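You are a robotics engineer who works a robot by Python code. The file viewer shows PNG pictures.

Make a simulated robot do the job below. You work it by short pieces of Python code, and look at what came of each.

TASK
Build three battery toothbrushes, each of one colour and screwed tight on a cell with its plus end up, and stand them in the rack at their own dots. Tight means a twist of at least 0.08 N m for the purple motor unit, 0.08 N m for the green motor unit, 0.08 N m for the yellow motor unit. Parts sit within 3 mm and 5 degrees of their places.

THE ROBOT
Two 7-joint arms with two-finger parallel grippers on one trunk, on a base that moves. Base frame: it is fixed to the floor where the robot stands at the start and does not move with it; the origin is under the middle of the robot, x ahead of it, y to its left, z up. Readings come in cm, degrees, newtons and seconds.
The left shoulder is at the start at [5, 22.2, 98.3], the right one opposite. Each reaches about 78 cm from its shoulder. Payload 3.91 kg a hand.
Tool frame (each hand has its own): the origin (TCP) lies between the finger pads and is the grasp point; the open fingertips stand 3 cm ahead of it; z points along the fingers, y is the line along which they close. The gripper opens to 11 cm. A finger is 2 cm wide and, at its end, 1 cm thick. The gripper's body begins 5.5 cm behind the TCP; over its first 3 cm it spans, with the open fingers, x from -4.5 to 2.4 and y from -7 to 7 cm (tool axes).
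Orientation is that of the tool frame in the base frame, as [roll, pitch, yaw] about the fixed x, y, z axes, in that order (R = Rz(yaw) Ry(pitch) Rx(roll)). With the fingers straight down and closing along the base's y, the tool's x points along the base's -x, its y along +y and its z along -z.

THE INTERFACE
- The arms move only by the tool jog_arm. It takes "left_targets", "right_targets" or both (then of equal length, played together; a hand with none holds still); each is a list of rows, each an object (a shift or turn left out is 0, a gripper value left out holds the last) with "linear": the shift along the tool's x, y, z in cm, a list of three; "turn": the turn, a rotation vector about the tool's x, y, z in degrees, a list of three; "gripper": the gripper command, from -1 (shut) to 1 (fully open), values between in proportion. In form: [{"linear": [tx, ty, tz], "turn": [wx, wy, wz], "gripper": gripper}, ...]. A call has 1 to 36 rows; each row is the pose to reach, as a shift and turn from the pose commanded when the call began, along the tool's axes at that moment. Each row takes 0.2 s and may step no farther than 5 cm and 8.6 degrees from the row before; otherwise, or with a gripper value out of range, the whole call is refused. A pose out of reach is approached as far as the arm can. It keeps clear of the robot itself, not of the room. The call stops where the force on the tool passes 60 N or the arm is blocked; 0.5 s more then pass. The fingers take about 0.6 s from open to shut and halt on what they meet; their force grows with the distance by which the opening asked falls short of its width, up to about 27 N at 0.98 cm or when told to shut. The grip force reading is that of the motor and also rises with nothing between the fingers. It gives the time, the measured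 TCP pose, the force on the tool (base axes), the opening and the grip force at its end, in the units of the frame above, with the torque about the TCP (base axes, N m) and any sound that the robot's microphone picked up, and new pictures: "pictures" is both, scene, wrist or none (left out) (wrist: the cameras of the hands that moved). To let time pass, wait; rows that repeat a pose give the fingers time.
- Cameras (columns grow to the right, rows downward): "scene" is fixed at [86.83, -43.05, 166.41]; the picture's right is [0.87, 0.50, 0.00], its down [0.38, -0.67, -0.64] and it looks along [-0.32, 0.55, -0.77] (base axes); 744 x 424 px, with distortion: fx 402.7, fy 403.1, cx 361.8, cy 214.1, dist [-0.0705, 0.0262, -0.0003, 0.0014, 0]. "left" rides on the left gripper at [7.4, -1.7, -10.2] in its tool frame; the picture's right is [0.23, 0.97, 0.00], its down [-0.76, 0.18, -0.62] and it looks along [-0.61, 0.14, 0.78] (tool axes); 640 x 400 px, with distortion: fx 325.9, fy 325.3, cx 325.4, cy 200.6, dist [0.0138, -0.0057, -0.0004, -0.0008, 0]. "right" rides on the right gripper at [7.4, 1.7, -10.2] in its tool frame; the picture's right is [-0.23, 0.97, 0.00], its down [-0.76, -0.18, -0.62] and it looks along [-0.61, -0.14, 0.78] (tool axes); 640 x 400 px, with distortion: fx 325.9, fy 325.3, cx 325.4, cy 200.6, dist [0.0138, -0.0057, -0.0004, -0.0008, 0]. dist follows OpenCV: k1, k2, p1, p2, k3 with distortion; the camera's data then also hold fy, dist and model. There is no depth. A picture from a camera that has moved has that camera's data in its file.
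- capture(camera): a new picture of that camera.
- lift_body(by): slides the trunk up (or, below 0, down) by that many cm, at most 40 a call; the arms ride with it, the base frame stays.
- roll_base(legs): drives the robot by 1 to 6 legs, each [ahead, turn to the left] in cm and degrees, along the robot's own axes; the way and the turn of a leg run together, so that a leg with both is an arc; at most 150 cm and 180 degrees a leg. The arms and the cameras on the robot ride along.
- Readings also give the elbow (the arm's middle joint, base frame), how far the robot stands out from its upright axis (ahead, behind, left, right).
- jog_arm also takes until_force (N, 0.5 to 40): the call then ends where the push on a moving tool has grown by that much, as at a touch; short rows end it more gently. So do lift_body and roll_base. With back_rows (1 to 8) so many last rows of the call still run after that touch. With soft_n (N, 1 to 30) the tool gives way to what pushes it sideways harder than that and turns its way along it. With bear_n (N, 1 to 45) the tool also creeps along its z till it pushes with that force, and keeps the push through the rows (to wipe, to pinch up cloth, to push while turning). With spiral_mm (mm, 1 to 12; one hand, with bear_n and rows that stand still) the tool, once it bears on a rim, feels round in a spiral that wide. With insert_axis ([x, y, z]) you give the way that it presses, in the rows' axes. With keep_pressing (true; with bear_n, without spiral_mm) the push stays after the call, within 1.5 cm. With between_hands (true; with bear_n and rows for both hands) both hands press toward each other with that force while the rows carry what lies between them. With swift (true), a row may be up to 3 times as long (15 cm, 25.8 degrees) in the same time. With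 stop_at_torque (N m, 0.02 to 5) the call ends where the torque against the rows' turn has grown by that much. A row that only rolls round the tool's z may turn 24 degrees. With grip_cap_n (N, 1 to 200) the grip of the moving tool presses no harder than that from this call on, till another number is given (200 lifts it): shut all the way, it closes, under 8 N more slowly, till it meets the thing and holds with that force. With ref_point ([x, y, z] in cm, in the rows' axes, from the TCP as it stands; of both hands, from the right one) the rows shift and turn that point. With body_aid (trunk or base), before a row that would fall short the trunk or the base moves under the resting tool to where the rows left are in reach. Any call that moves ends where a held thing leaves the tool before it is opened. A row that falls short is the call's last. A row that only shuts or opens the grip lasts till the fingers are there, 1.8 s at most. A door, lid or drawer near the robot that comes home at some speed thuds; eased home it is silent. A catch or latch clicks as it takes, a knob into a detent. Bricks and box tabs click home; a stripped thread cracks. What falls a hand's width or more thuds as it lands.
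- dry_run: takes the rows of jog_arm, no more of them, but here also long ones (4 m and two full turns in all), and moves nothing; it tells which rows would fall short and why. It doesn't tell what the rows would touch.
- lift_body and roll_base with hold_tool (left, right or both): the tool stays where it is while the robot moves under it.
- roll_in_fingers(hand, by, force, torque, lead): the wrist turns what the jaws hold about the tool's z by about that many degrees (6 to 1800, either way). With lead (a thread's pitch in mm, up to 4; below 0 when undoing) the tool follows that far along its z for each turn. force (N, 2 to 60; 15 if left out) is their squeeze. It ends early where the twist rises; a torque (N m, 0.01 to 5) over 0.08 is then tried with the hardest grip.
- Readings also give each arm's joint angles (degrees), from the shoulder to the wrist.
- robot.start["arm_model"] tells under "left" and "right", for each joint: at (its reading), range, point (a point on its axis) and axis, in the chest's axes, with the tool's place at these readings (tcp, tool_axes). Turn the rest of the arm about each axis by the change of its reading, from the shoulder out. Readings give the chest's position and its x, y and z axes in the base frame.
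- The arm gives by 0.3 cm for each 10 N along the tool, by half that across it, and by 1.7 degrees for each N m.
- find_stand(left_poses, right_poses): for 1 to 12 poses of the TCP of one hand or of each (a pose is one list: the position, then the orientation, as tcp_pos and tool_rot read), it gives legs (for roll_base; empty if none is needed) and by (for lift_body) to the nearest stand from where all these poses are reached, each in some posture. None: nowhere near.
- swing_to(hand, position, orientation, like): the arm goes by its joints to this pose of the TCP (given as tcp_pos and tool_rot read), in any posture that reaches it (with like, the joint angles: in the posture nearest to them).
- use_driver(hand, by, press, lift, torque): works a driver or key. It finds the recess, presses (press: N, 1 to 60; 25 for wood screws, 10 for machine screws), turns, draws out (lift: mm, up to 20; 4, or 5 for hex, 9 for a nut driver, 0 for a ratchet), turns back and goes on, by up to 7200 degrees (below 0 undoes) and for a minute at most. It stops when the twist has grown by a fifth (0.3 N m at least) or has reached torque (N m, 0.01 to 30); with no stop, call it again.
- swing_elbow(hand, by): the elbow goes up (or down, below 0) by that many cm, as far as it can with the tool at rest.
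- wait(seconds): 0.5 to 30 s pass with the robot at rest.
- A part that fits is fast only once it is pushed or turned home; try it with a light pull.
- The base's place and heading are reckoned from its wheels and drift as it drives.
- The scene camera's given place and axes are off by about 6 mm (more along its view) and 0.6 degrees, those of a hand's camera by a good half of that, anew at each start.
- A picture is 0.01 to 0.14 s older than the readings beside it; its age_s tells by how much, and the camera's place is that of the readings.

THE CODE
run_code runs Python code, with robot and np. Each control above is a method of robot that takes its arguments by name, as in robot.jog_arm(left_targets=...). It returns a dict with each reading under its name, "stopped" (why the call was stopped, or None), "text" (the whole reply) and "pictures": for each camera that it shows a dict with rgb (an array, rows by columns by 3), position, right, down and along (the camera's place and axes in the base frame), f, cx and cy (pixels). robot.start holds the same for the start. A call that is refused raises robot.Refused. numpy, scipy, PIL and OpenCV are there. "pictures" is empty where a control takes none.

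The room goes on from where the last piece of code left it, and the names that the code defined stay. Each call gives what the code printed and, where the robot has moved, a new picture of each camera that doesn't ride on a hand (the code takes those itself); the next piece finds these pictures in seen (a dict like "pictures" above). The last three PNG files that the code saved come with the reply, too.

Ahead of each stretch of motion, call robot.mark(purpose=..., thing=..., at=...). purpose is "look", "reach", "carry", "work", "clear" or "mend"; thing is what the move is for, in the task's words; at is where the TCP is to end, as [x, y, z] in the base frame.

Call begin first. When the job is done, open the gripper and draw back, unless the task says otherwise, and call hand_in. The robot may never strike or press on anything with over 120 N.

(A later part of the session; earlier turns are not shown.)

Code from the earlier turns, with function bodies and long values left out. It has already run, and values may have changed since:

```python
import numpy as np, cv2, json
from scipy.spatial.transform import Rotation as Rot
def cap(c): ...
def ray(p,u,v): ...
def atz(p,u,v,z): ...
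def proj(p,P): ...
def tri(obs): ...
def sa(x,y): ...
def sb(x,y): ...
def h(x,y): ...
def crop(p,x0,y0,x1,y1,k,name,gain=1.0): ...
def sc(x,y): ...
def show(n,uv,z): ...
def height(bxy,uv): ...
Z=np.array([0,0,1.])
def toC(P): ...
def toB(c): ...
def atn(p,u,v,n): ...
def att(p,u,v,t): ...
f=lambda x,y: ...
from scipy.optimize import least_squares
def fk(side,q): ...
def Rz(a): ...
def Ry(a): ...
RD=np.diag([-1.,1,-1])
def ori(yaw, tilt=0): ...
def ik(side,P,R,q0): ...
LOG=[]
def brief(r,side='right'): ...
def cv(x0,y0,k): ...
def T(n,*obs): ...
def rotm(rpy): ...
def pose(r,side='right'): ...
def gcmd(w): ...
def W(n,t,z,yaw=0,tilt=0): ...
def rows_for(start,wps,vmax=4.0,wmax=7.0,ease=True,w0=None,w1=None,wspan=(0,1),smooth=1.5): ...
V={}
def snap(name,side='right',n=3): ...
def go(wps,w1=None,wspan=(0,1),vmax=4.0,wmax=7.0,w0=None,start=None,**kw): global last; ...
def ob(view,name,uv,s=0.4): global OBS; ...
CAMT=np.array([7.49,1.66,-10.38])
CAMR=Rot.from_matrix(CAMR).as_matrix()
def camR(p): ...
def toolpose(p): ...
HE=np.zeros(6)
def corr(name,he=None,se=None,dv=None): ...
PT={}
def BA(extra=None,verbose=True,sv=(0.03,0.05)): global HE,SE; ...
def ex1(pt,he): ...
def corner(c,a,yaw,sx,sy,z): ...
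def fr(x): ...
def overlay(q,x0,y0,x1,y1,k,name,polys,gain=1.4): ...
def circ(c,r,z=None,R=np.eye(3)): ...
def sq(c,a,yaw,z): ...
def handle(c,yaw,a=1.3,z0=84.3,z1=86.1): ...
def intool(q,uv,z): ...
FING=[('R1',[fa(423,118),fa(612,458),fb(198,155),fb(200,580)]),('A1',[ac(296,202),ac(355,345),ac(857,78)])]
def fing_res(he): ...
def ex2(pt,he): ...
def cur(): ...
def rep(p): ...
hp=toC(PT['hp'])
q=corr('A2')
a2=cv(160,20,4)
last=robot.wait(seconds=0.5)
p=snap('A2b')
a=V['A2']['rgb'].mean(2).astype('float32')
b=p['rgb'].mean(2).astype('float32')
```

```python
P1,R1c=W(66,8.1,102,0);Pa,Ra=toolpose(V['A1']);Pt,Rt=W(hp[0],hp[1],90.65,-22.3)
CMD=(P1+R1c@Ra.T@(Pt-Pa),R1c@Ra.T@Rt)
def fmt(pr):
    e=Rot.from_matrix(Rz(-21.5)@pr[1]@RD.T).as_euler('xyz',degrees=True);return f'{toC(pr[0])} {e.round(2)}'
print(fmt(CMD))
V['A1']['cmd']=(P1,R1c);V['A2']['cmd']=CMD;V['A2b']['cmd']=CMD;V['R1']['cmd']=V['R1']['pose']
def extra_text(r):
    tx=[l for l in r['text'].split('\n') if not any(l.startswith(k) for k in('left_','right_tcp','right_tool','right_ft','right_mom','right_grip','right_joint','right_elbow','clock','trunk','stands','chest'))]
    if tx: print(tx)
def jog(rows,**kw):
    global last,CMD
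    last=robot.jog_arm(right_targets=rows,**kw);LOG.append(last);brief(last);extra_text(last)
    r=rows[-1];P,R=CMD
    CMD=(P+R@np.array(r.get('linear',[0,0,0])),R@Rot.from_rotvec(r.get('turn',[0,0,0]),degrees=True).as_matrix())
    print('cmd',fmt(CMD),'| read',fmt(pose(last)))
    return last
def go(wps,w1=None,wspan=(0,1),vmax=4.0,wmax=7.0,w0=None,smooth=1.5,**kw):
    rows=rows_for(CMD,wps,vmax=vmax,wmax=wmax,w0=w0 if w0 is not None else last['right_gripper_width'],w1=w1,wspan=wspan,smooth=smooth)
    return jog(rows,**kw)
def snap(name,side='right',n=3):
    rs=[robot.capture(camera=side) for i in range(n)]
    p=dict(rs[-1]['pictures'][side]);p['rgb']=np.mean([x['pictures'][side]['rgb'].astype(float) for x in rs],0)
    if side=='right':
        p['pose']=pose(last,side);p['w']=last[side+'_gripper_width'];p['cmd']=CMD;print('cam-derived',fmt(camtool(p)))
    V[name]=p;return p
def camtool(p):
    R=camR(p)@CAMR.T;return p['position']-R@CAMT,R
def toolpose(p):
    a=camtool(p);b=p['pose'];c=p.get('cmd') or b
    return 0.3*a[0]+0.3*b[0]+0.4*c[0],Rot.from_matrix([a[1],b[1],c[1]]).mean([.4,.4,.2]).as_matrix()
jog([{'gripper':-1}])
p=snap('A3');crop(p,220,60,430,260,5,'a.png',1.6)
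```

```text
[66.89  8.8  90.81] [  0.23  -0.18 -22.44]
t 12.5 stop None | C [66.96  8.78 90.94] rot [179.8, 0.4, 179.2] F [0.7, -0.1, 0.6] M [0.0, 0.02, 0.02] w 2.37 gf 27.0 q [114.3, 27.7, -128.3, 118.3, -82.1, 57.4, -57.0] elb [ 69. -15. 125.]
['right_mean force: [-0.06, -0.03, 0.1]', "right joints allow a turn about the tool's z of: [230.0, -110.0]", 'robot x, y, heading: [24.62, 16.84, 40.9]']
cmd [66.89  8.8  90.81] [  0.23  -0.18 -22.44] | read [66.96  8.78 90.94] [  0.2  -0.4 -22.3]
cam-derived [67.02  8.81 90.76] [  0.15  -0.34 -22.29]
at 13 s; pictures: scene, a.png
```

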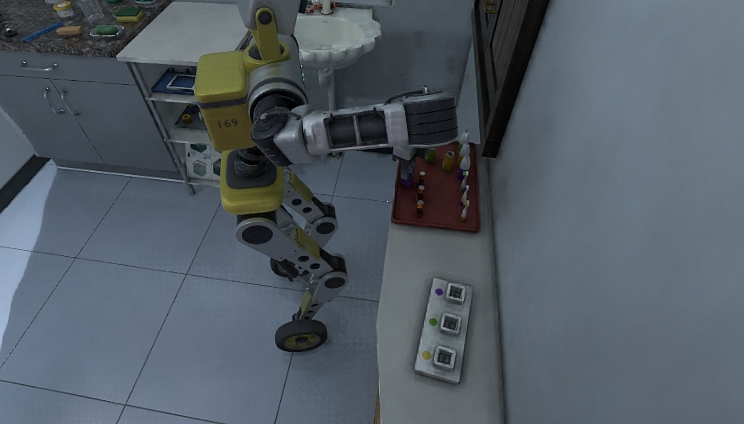

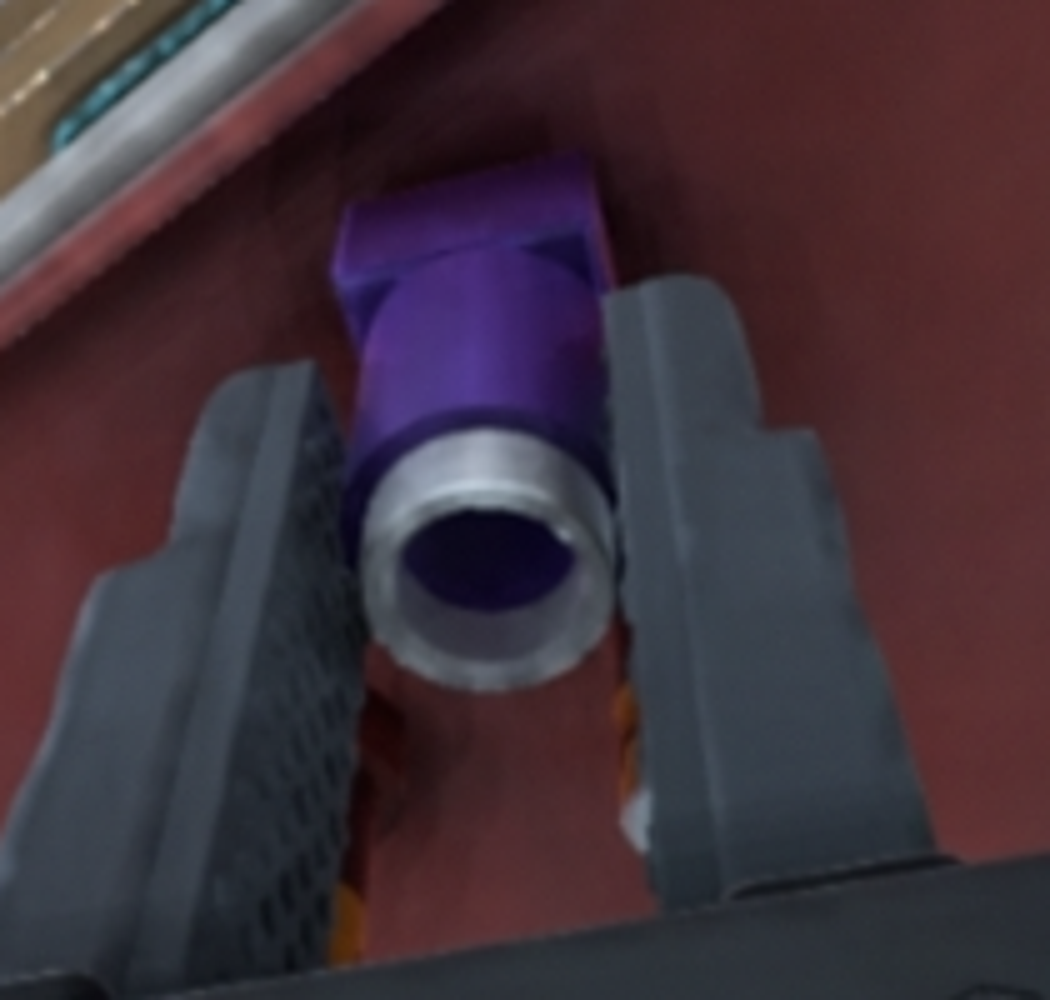

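```python
robot.mark(purpose='carry',thing='purple handle',at=toB((80.25,-25.4,91.9)).tolist())
go([W(66.9,8.7,98.5,-22.3),W(73,-8,100.5,-15),W(80.25,-25.4,100.5,-7.5)],vmax=3.5,smooth=2)
p=snap('B1');crop(p,0,0,640,400,2,'a.png',1.3);crop(p,130,20,400,200,5,'b.png',1.3)
```

```text
t 16.0 stop None | C [ 80.19 -25.53 100.26] rot [-179.9, 0.0, -165.9] F [0.5, 0.1, 0.2] M [-0.01, 0.02, -0.02] w 2.37 gf 26.9 q [124.7, 85.9, -119.3, 98.5, -86.9, 95.0, -140.9] elb [ 55. -39. 117.]
["right joints allow a turn about the tool's z of: [310.0, -30.0]", 'robot x, y, heading: [24.62, 16.84, 40.9]']
cmd [ 80.25 -25.4  100.5 ] [-0.   0.  -7.5] | read [ 80.19 -25.53 100.26] [-0.1  0.  -7.4]
cam-derived [ 80.32 -25.48 100.25] [-0.02  0.11 -7.43]
at 16 s; pictures: scene, a.png, b.png
```

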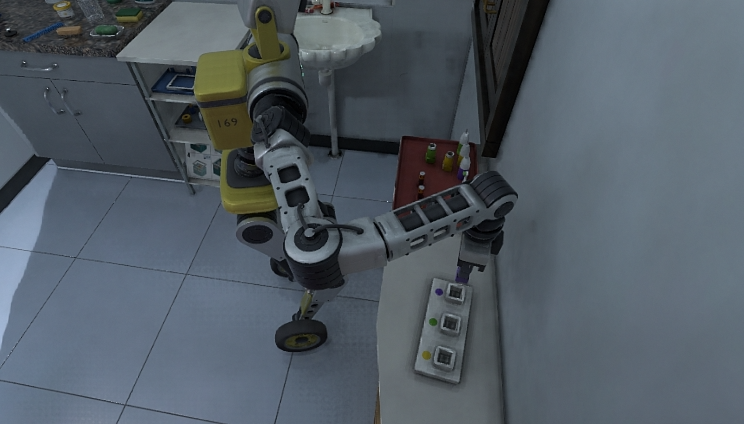

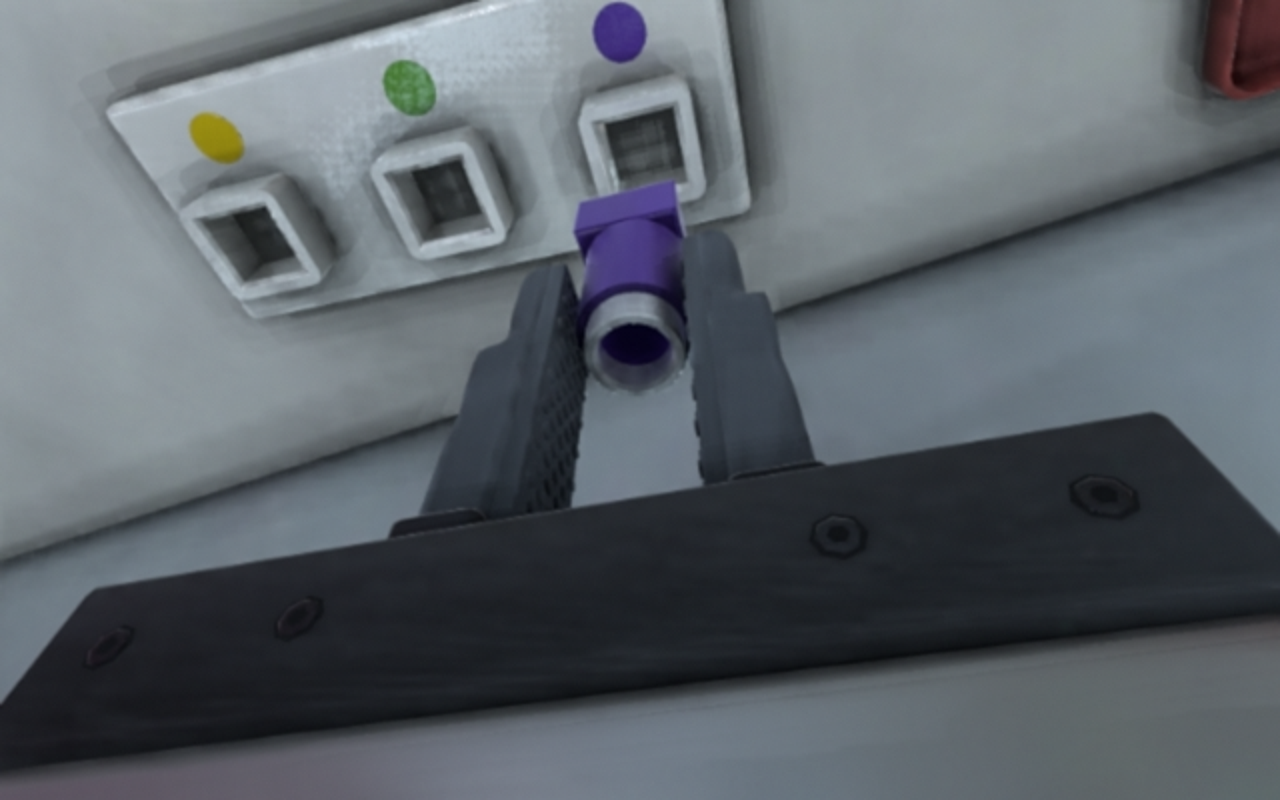

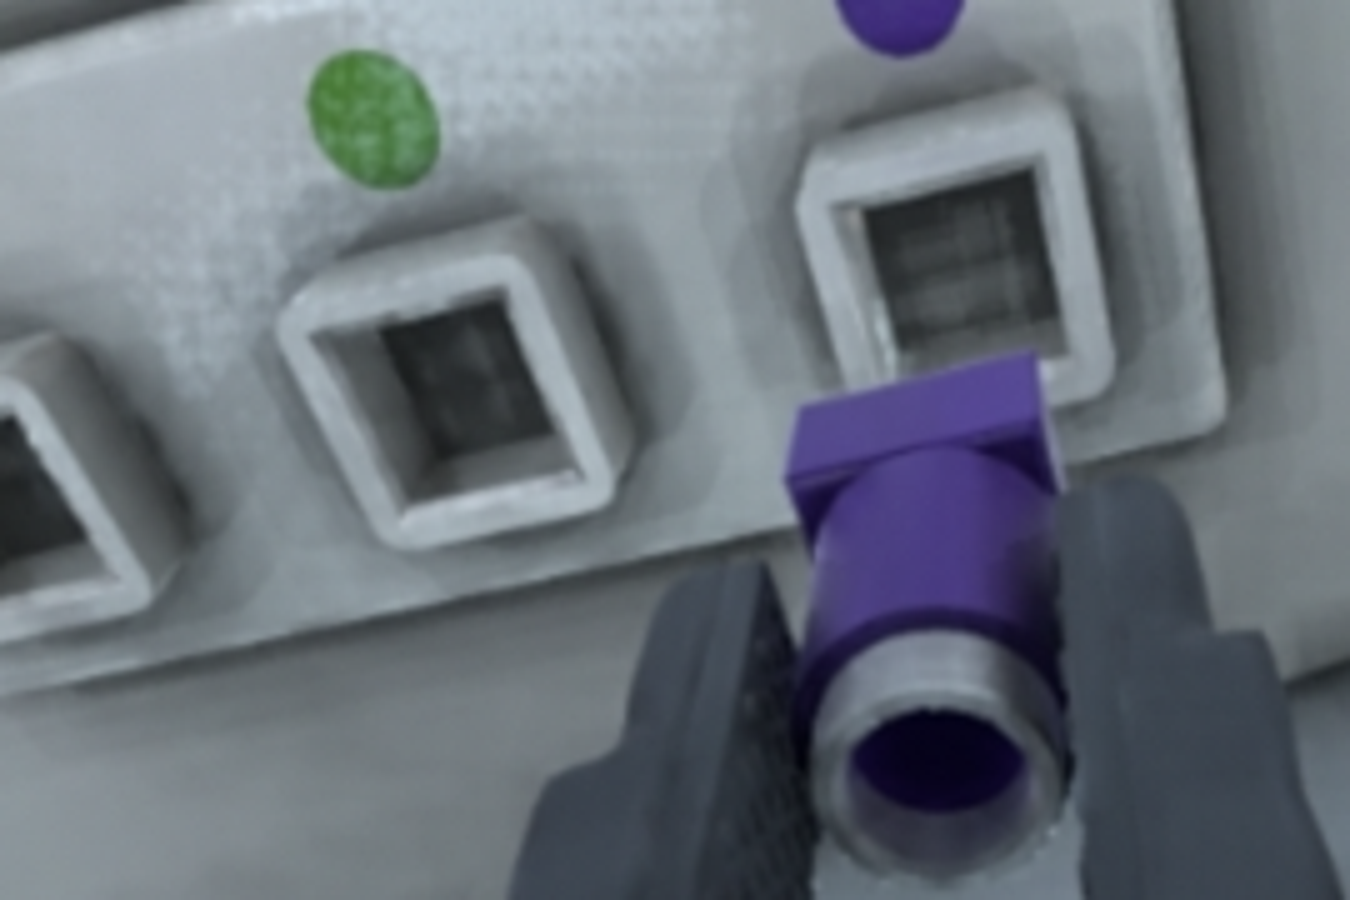

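```python
def blob(p,uv,rad,key):
    im=p['rgb'].astype(float);u,v=int(round(uv[0])),int(round(uv[1]));y0=max(v-rad,0);x0=max(u-rad,0)
    s=im[y0:v+rad+1,x0:u+rad+1];m=key(s);lo=np.percentile(m,15);hi=np.percentile(m,92);a=np.clip((m-lo)/(hi-lo)*2-.5,0,1)
    yy,xx=np.mgrid[y0:y0+s.shape[0],x0:x0+s.shape[1]];return np.array([(a*xx).sum()/a.sum(),(a*yy).sum()/a.sum()])
KEY=dict(dp=lambda s:s[...,2]-s[...,1],dg=lambda s:s[...,1]-s[...,2],dy=lambda s:s[...,0]-s[...,2])
for n,xy in dict(dp=(620,32),dg=(409,87),dy=(217,137)).items():
    uv=blob(V['B1'],h(*xy),19,KEY[n]);print(n,uv);ob('B1',n,uv,.25)
crop(V['B1'],80,60,270,160,7,'a.png',1.3);crop(V['B1'],275,30,365,200,8,'b.png',1.4)
```

```text
dp [309.35  15.64]
dg [204.04  43.22]
dy [107.68  68.39]
at 16 s; pictures: a.png, b.png
```

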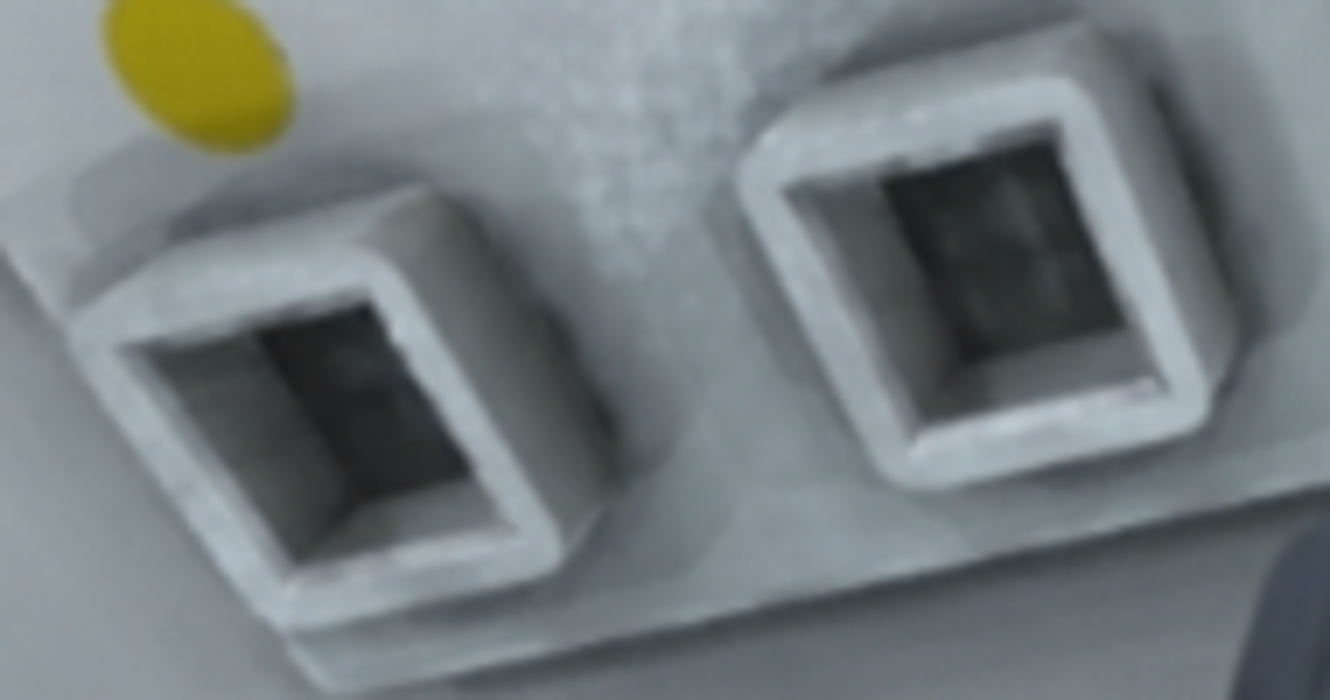

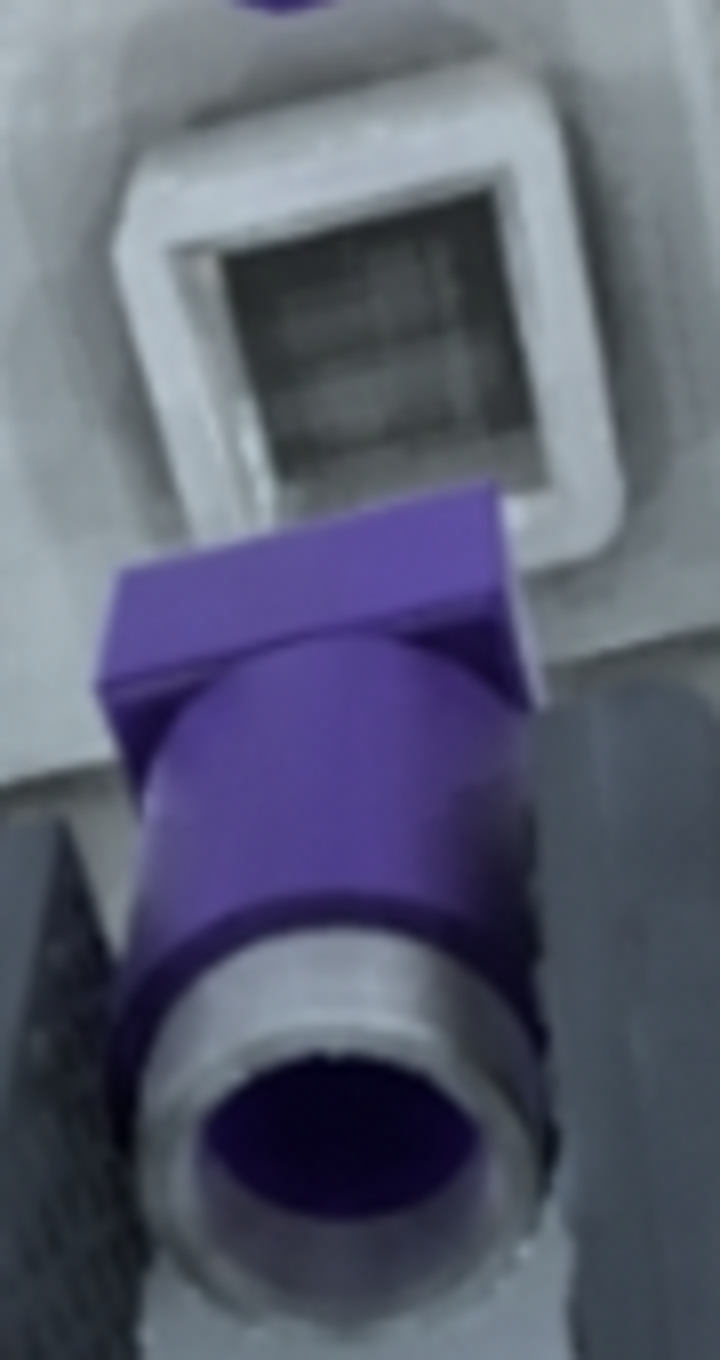

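```python
ba=cv(80,60,7);bb=cv(275,30,8)
SC={'sy':[ba(113,347),ba(372,286),ba(528,541),ba(280,597)],'sg':[ba(777,187),ba(1062,117),ba(1175,396),ba(905,455)],'sp':[bb(166,246),bb(513,162),bb(574,510)]}
q=corr('B1')
for k,c in SC.items():
    X=np.array([atz(q,*uv,87.9) for uv in c]);cen=(X[0]+X[2])/2 if len(c)==3 else X.mean(0);print(k,[toC(x) for x in X],toC(cen));ob('B1',k,proj(q,cen)[0],.4)
def ex3(pt,he): return ex2(pt,he)+[(pt['dp'][2]-pt['dy'][2])/.02,(pt['sp'][2]-pt['sy'][2])/.02]+list((pt['sp']+pt['sy']-2*pt['sg'])[:2]/.03)
BA(ex3,sv=(.07,.1))
q=corr('B1');print('tool',fmt(q['tool']))
d=PT['sp']-PT['sy'];RY=np.degrees(np.arctan2(-toC(d)[0],toC(d)[1]));d=PT['dp']-PT['dy'];print(RY,np.degrees(np.arctan2(-toC(d)[0],toC(d)[1])))
def fit_held_handle(q,bl,br,tl,tr,top):
    P,R=q['tool']
    def mod(x):
        Rm=R@Rot.from_euler('zy',x[3:5],degrees=True).as_matrix();c=P+R@x[:3];a=1.2
        return [c+Rm@v for v in np.array([[a,-a,0],[a,a,0],[a,-a,-1.9],[a,a,-1.9],[0,0,-5.6]])]
    s=least_squares(lambda x:np.r_[(proj(q,mod(x))-np.array([bl,br,tl,tr,top])).ravel(),x[4]/1.5],[0,0,5.9,0,0]);print('held (bottom x,y,z, yaw, pitch)',s.x,s.fun.round(1));return s.x
H=fit_held_handle(q,bb(120,572),bb(497,480),bb(97,688),bb(503,592),bb(342,1173))
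P,R=q['tool'];print('bottom now',toC(P+R@H[:3]))
overlay(q,80,20,400,200,4,'a.png',[sq(PT[k],a_,RY,PT[k][2]) for k in('sp','sg','sy') for a_ in(1.25,1.45,1.9)]+[sq(PT[k],1.25,RY,PT['dp'][2]) for k in('sp','sg','sy')])
```

```text
sy [array([ 76.65, -41.49,  87.9 ]), array([ 77.07, -38.54,  87.9 ]), array([ 79.99, -38.96,  87.9 ]), array([ 79.59, -42.  ,  87.9 ])] [ 78.32 -40.25  87.9 ]
sg [array([ 77.66, -34.08,  87.9 ]), array([ 78.06, -31.07,  87.9 ]), array([ 81.  , -31.47,  87.9 ]), array([ 80.57, -34.51,  87.9 ])] [ 79.32 -32.78  87.9 ]
sp [array([ 78.65, -26.53,  87.9 ]), array([ 79.06, -23.61,  87.9 ]), array([ 81.97, -24.06,  87.9 ])] [ 80.31 -25.3   87.9 ]
A1 {'hp': [0.1, -0.1], 'c1': [0.1, 0.1], 'c2': [0.1, -0.0], 'hg': [-0.1, -0.0], 'dp': [-0.1, 0.1]} [ 0.01  0.03 -0.01 -0.02 -0.02  0.  ]
A2 {'hp': [-0.0, 0.1], 'c1': [-0.0, -0.1]} [ 0.01 -0.06  0.01 -0.    0.    0.  ]
B1 {'dp': [-0.0, 0.0], 'dg': [0.1, 0.0], 'dy': [0.0, 0.0], 'sy': [-0.1, 0.0], 'sg': [-0.0, -0.1], 'sp': [-0.0, -0.1]} [ 0.   -0.   -0.02 -0.   -0.01  0.01]
R1 {'hp': [0.1, -0.1], 'hg': [0.3, 0.2], 'hy': [0.1, 0.1], 'c1': [-0.1, -0.0], 'c2': [-0.2, -0.0], 'c3': [-0.1, 0.0], 'dp': [0.1, -0.0], 'dg': [-0.2, -0.3], 'sp': [0.5, 0.4], 'sg': [0.1, 0.5]} [-0.03  0.02  0.01  0.03  0.05 -0.04]
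S {'hp': [0.2, -0.1], 'hg': [-0.2, 0.0], 'hy': [-0.1, 0.2], 'c1': [-0.1, 0.2], 'c2': [0.0, -0.1], 'c3': [0.0, -0.2], 'dp': [-0.1, -0.2], 'dg': [-0.2, 0.1], 'dy': [-0.2, 0.0], 'sp': [0.2, 0.5], 'sg': [0.2, -0.3], 'sy': [0.2, -0.1]} 
HE [-0.37  0.35 -0.03 -0.24 -0.08  0.12] +- [0.1  0.05 0.16 0.13 0.15 0.13] SE [ 0.37  1.44  0.01  0.02 -0.45  0.43] cost 12.2
c1 [70.74  8.49 89.69] [0.12 0.06 0.19]
c2 [70.79  3.3  89.69] [0.12 0.06 0.19]
c3 [70.84 -1.89 89.69] [0.13 0.08 0.19]
dg [ 75.8  -32.27  86.2 ] [0.12 0.09 0.2 ]
dp [ 76.81 -24.82  86.2 ] [0.12 0.08 0.2 ]
dy [ 74.81 -39.71  86.2 ] [0.14 0.12 0.2 ]
hg [72.9  19.21 90.61] [0.12 0.09 0.21]
hp [66.87  8.73 90.61] [0.11 0.06 0.21]
hy [77.92 16.66 90.61] [0.15 0.09 0.21]
sg [ 79.29 -32.72  88.  ] [0.13 0.09 0.21]
sp [ 80.27 -25.28  88.  ] [0.12 0.08 0.21]
sy [ 78.31 -40.15  87.99] [0.15 0.13 0.21]
tool [ 80.26 -25.47 100.34] [-0.05  0.03 -7.42]
-7.516333353000743 -7.6509803823741835
held (bottom x,y,z, yaw, pitch) [ 0.14  0.11  5.66 -0.63 -0.87] [ 0.5 -0.4 -0.3 -0.3 -0.   0.4  0.1  0.2 -0.2  0.1 -0.6]
bottom now [ 80.13 -25.34  94.68]
at 16 s; pictures: a.png
```

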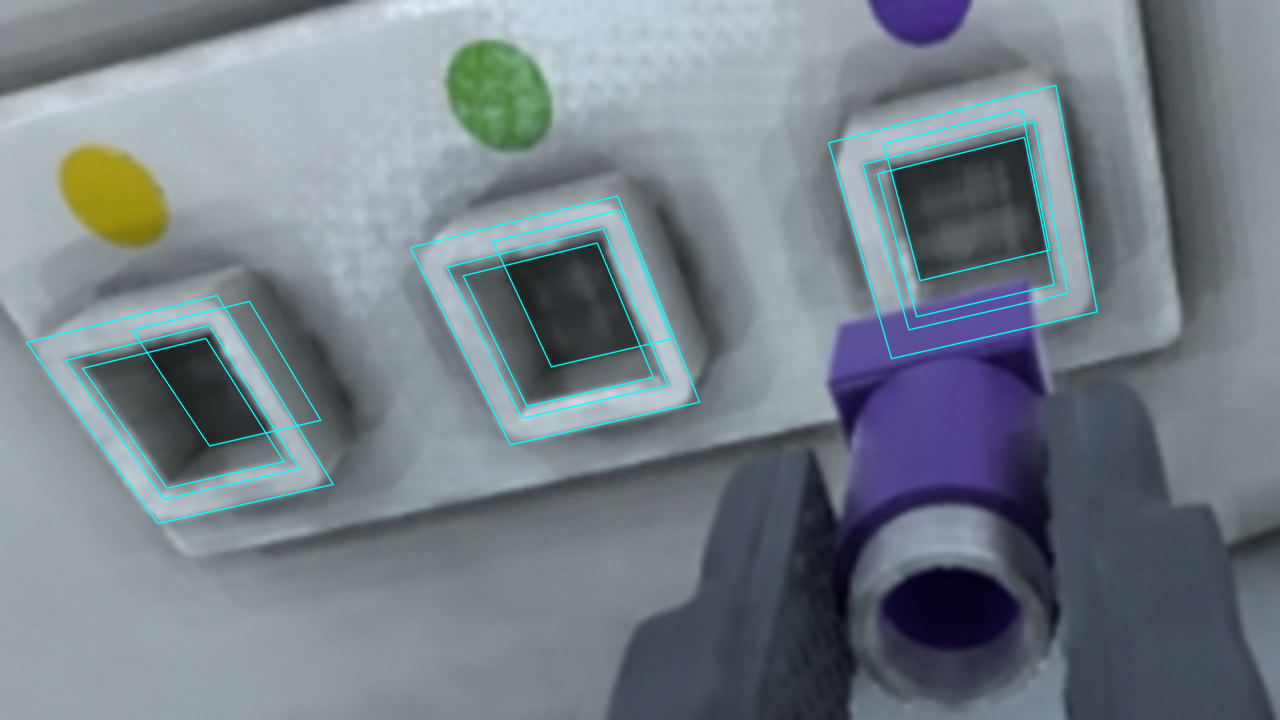

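```python
def sh(dn=0,dt=0,dz=0,dyaw=0,base=None):
    P,R=base or CMD;return P+toB((dn,dt,dz)),Rz(dyaw)@R
def down(dist,step=0.3,f=5,**kw):
    global CMD
    P0,R0_=CMD;z0=last['right_tcp_pos'][2];n=int(np.ceil(dist/step))
    rows=[{'linear':(R0_.T@np.array([0,0,-dist*(i+1)/n])).round(4).tolist()} for i in range(n)]
    r=jog(rows,until_force=f,**kw)
    if r['stopped']:
        CMD=(P0+Z*(r['right_tcp_pos'][2]-z0),R0_);print('cmd reset',fmt(CMD))
    return r
go([sh(.1,.06,-6.1,-.7)],vmax=2.5)
down(2.9,step=.4,f=5)
p=snap('B2');crop(p,200,40,440,240,5,'a.png',1.3)
```

```text
t 17.1 stop None | C [ 80.22 -25.32  94.43] rot [180.0, 0.0, -166.4] F [-0.5, -0.5, 0.1] M [-0.03, 0.0, 0.01] w 2.37 gf 27.0 q [117.2, 85.9, -122.5, 99.0, -89.0, 84.4, -140.0] elb [ 55. -39. 116.]
["right joints allow a turn about the tool's z of: [310.0, -30.0]", 'robot x, y, heading: [24.62, 16.84, 40.9]']
cmd [ 80.35 -25.34  94.4 ] [-0.   0.  -8.2] | read [ 80.22 -25.32  94.43] [ 0.   0.  -7.9]
t 19.2 stop stopped in row 8 (right hand): the force on the tool changed by as much as was asked; the commanded pose now lies on the row's line, as far along as the tool got | C [ 80.2  -25.41  92.26] rot [-179.9, 0.0, -166.4] F [0.0, -1.5, 1.1] M [-0.03, 0.0, -0.04] w 2.37 gf 26.7 q [114.1, 85.4, -123.5, 98.5, -89.6, 80.5, -139.9] elb [ 55. -39. 116.]
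["right joints allow a turn about the tool's z of: [310.0, -30.0]", 'robot x, y, heading: [24.62, 16.84, 40.9]', "stopped in row 8 (right hand): the force on the tool changed by as much as was asked; the commanded pose now lies on the row's line, as far along as the tool got"]
cmd [ 80.35 -25.34  91.5 ] [-0.   0.  -8.2] | read [ 80.2  -25.41  92.26] [-0.1  0.  -7.9]
cmd reset [ 80.35 -25.34  92.23] [-0.   0.  -8.2]
cam-derived [ 80.31 -25.36  92.22] [-0.06  0.12 -7.88]
at 19 s; pictures: scene, a.png
```

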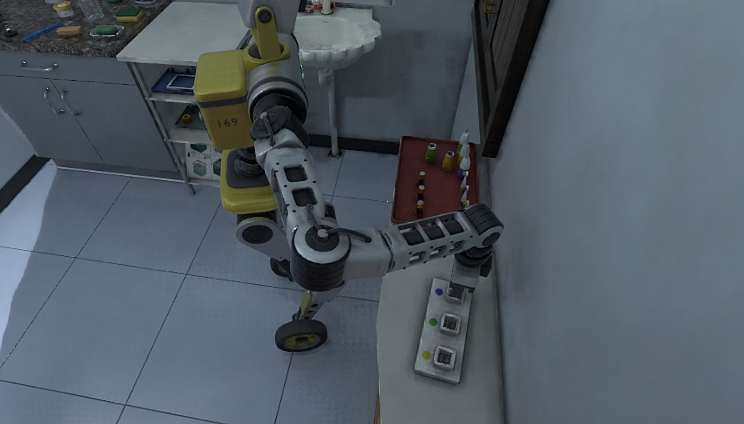

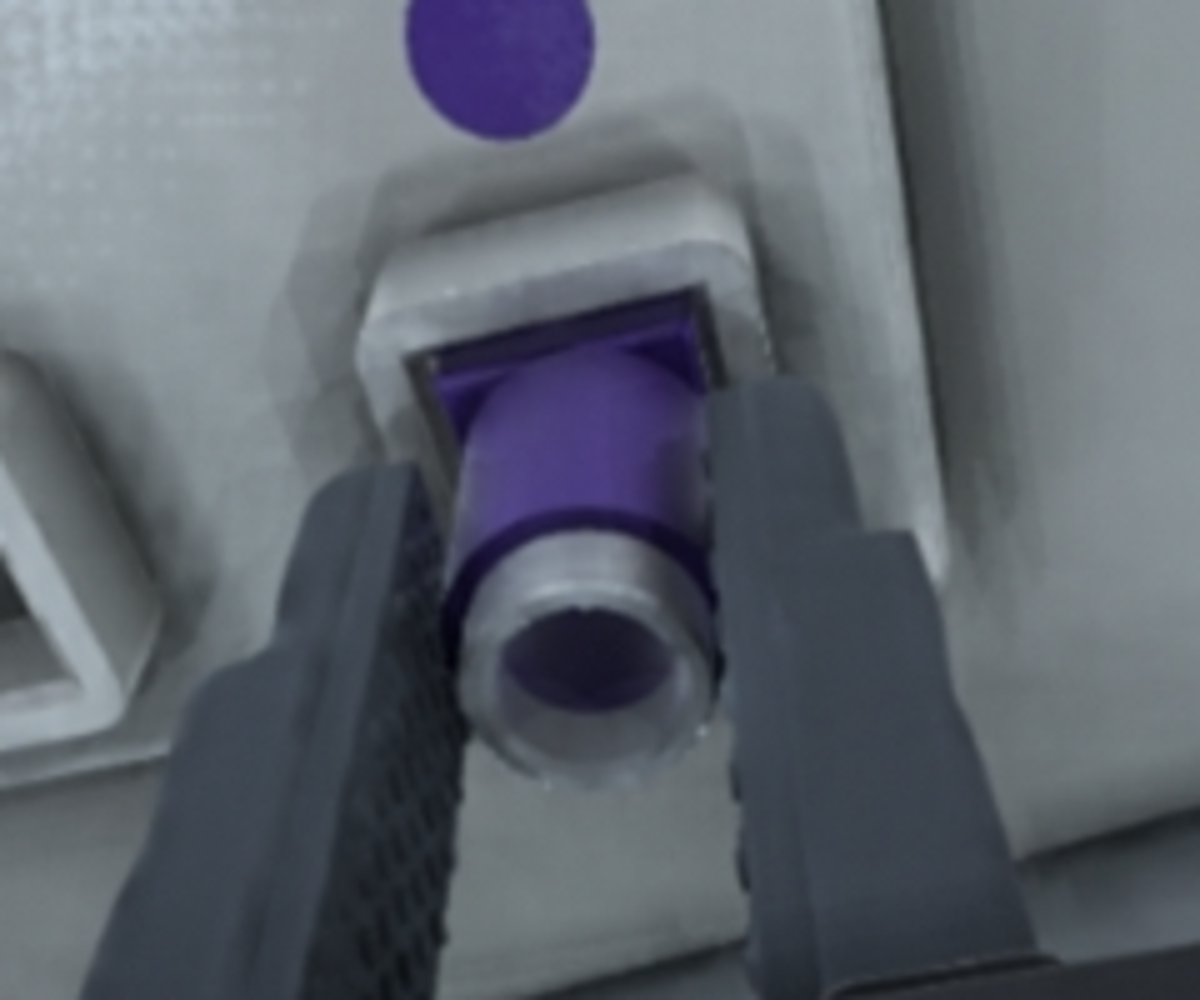

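```python
robot.mark(purpose='clear',thing='purple handle',at=toB((80.35,-25.3,98)).tolist())
jog([{'gripper':gcmd(4.4)}])
p=snap('B3')
robot.mark(purpose='reach',thing='green handle',at=toB((72.9,19.2,90.85)).tolist())
go([sh(0,0,6.5),W(74,-3,101,0),W(72.9,19.2,99.5,6.2)],vmax=4,smooth=2)
p=snap('C1');q=corr('C1')
overlay(q,0,0,640,400,2,'a.png',handle(PT['hg'],6.2,1.2,85,86.9)+handle(PT['hy'],3,1.2,85,86.9))
overlay(q,190,30,420,260,5,'b.png',handle(PT['hg'],6.2,1.2,85,86.9)+handle(PT['hy'],3,1.2,85,86.9))
crop(V['B3'],200,40,440,240,5,'c.png',1.3)
```

```text
t 19.7 stop None | C [ 80.2  -25.39  92.26] rot [-179.9, 0.0, -166.4] F [-0.4, -0.3, 0.6] M [0.02, 0.03, -0.01] w 4.38 gf 0.1 q [114.1, 85.4, -123.5, 98.5, -89.6, 80.5, -139.9] elb [ 55. -39. 116.]
['right_mean force: [0.07, -0.28, 0.21]', "right joints allow a turn about the tool's z of: [310.0, -30.0]", 'robot x, y, heading: [24.62, 16.84, 40.9]']
cmd [ 80.35 -25.34  92.23] [-0.   0.  -8.2] | read [ 80.2  -25.39  92.26] [-0.1  0.  -7.9]
cam-derived [ 80.32 -25.36  92.22] [-0.07  0.12 -7.86]
t 23.2 stop None | C [72.91 19.2  99.5 ] rot [180.0, 0.0, -152.5] F [0.5, 0.0, 0.4] M [0.01, 0.0, -0.01] w 4.38 gf 0.0 q [107.3, 16.1, -106.9, 88.5, -72.8, 79.0, -98.2] elb [ 70.  -9. 123.]
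["right joints allow a turn about the tool's z of: [290.0, -70.0]", 'robot x, y, heading: [24.62, 16.84, 40.9]']
cmd [72.9 19.2 99.5] [-0.   0.   6.2] | read [72.91 19.2  99.5 ] [0. 0. 6.]
cam-derived [72.86 19.19 99.39] [-0.15  0.08  6.02]
at 23 s; pictures: scene, a.png, b.png, c.png
```

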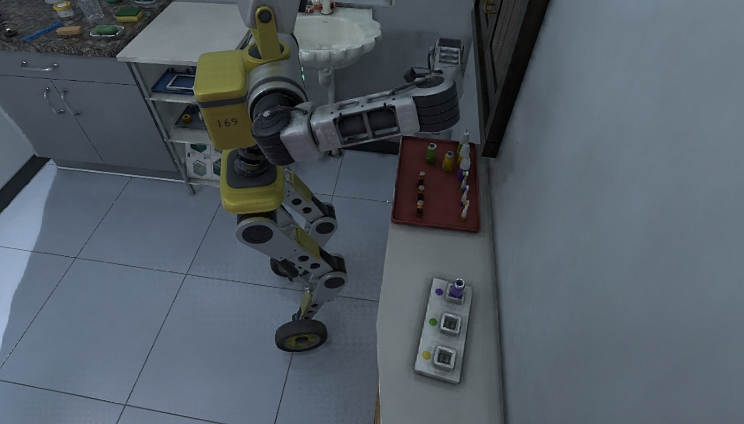

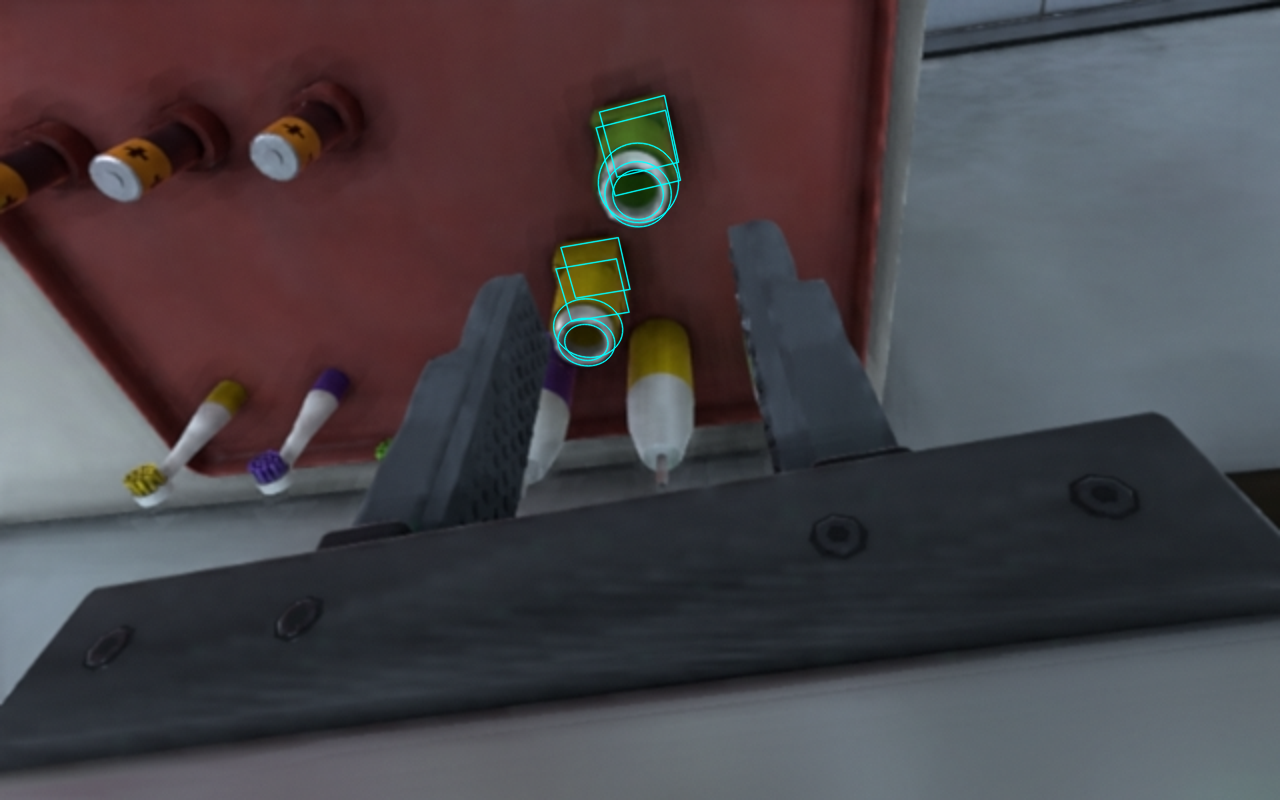

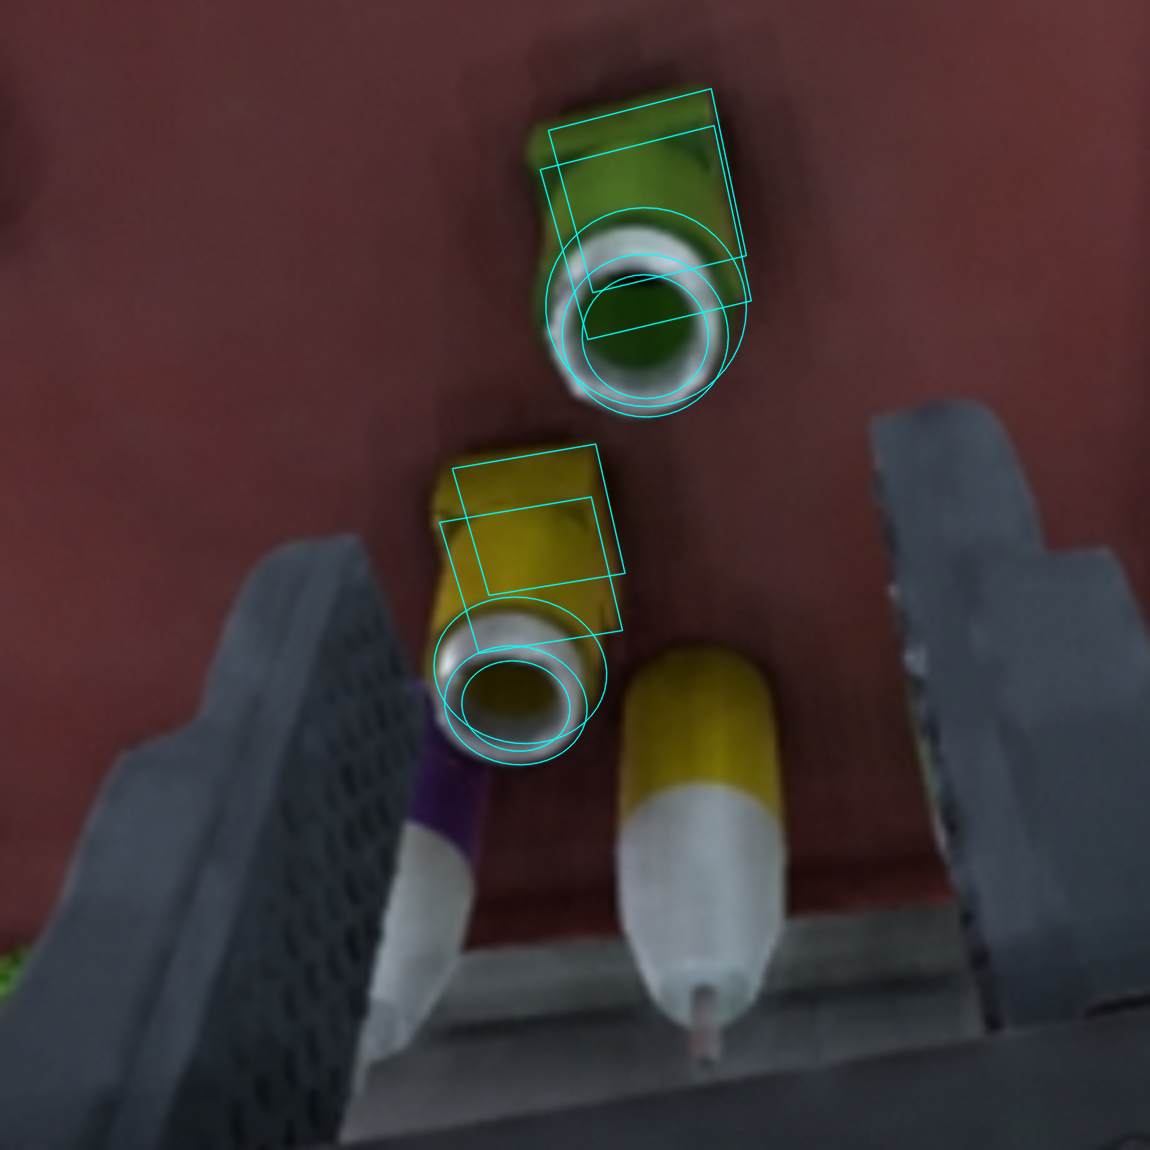

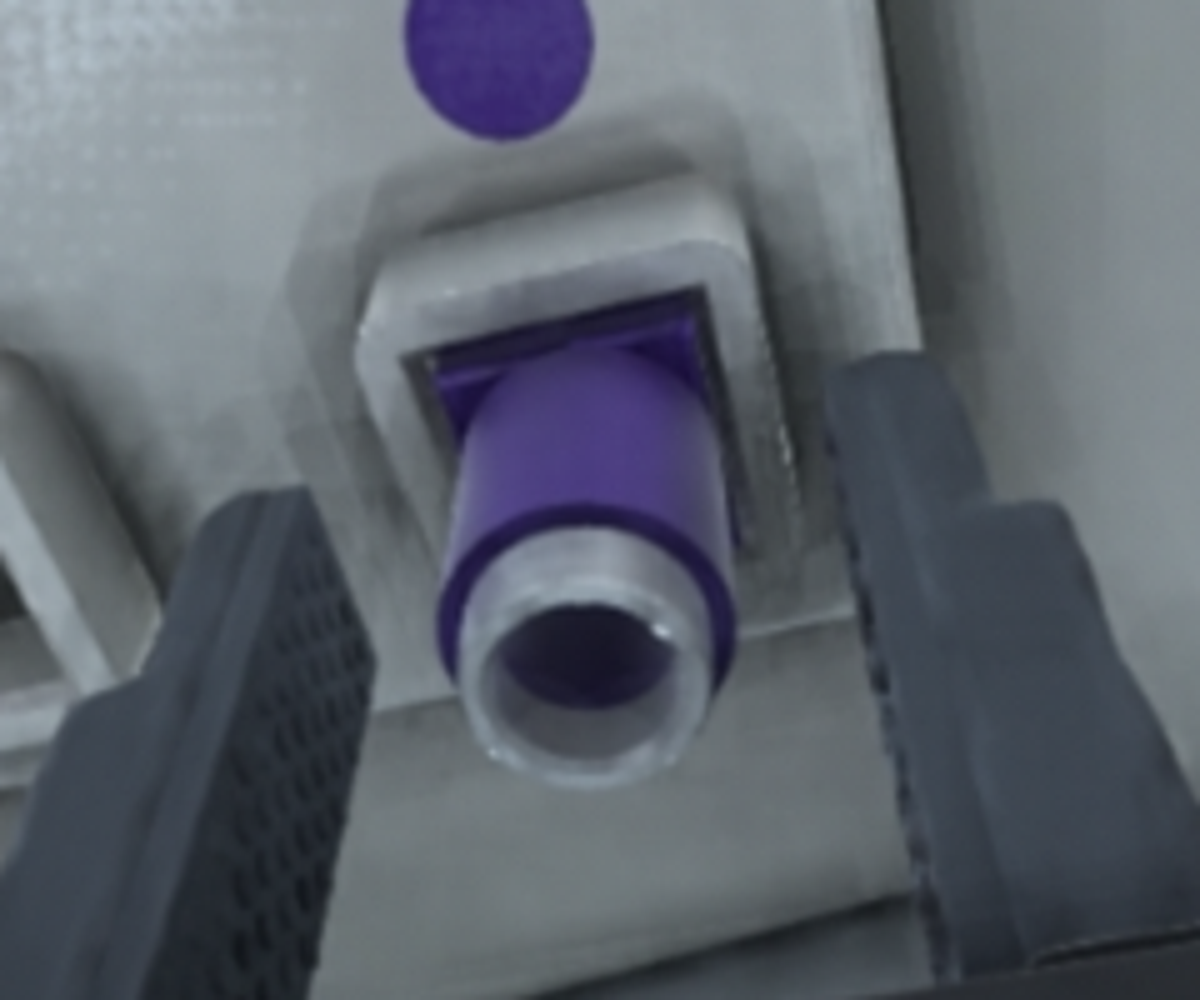

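```python
cb=cv(190,30,5)
ob('C1','hg',cb(636,331));ob('C1','hy',cb(511,702))
def target_in(q,uv,z):
    X=atz(q,*uv,z);P,R=q['tool'];return toC(X),toC(X-P)
X,d=target_in(corr('C1'),cb(636,331),90.61);print(X,d)
go([sh(d[0],d[1],-8.7)],vmax=2.5)
jog([{'gripper':-1}])
p=snap('C2');crop(p,220,60,430,260,5,'c.png',1.6)
assert 2.2<last['right_gripper_width']<2.5
robot.mark(purpose='carry',thing='green handle',at=toB((79.35,-32.75,92.2)).tolist())
go([sh(0,0,8),W(73,-8,101.5,0),W(79.35,-32.78,100.5,-7.5)],vmax=3.8,smooth=2)
p=snap('C3');q=corr('C3')
overlay(q,200,10,460,210,5,'a.png',[sq(PT[k],a_,RY,PT[k][2]) for k in('sp','sg','sy') for a_ in(1.48,)])
crop(p,275,30,365,200,8,'b.png',1.4)
```

```text
[72.81 19.11 90.61] [-0.09 -0.08 -8.86]
t 24.5 stop None | C [72.83 19.07 90.65] rot [180.0, 0.1, -152.5] F [-0.2, -0.8, -0.3] M [-0.06, -0.04, 0.0] w 4.38 gf 0.1 q [99.1, 14.8, -112.8, 88.4, -80.2, 70.0, -96.3] elb [ 71.  -8. 119.]
["right joints allow a turn about the tool's z of: [280.0, -70.0]", 'robot x, y, heading: [24.62, 16.84, 40.9]']
cmd [72.81 19.12 90.8 ] [-0.   0.   6.2] | read [72.83 19.07 90.65] [ 0.  -0.1  6. ]
t 25.5 stop None | C [72.83 19.06 90.64] rot [180.0, 0.1, -152.5] F [0.2, 0.3, -0.3] M [0.05, 0.02, -0.03] w 2.38 gf 27.4 q [99.1, 14.8, -112.8, 88.4, -80.2, 70.0, -96.3] elb [ 71.  -8. 119.]
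['right_mean force: [-0.14, 0.07, -0.09]', "right joints allow a turn about the tool's z of: [280.0, -70.0]", 'robot x, y, heading: [24.62, 16.84, 40.9]']
cmd [72.81 19.12 90.8 ] [-0.   0.   6.2] | read [72.83 19.06 90.64] [ 0.  -0.1  6. ]
cam-derived [72.79 19.12 90.68] [ 0.01 -0.05  6.05]
t 29.5 stop None | C [ 79.13 -32.68 100.4 ] rot [179.9, -0.3, -165.9] F [-1.0, 0.6, -0.1] M [-0.02, -0.02, 0.03] w 2.38 gf 27.0 q [117.5, 93.2, -108.1, 92.7, -90.8, 99.6, -153.4] elb [ 52. -40. 115.]
["right joints allow a turn about the tool's z of: [320.0, -20.0]", 'robot x, y, heading: [24.62, 16.84, 40.9]']
cmd [ 79.35 -32.78 100.5 ] [-0.   0.  -7.5] | read [ 79.13 -32.68 100.4 ] [ 0.1  0.3 -7.4]
cam-derived [ 79.27 -32.68 100.42] [ 0.12  0.33 -7.35]
at 30 s; pictures: scene, c.png, a.png, b.png
```

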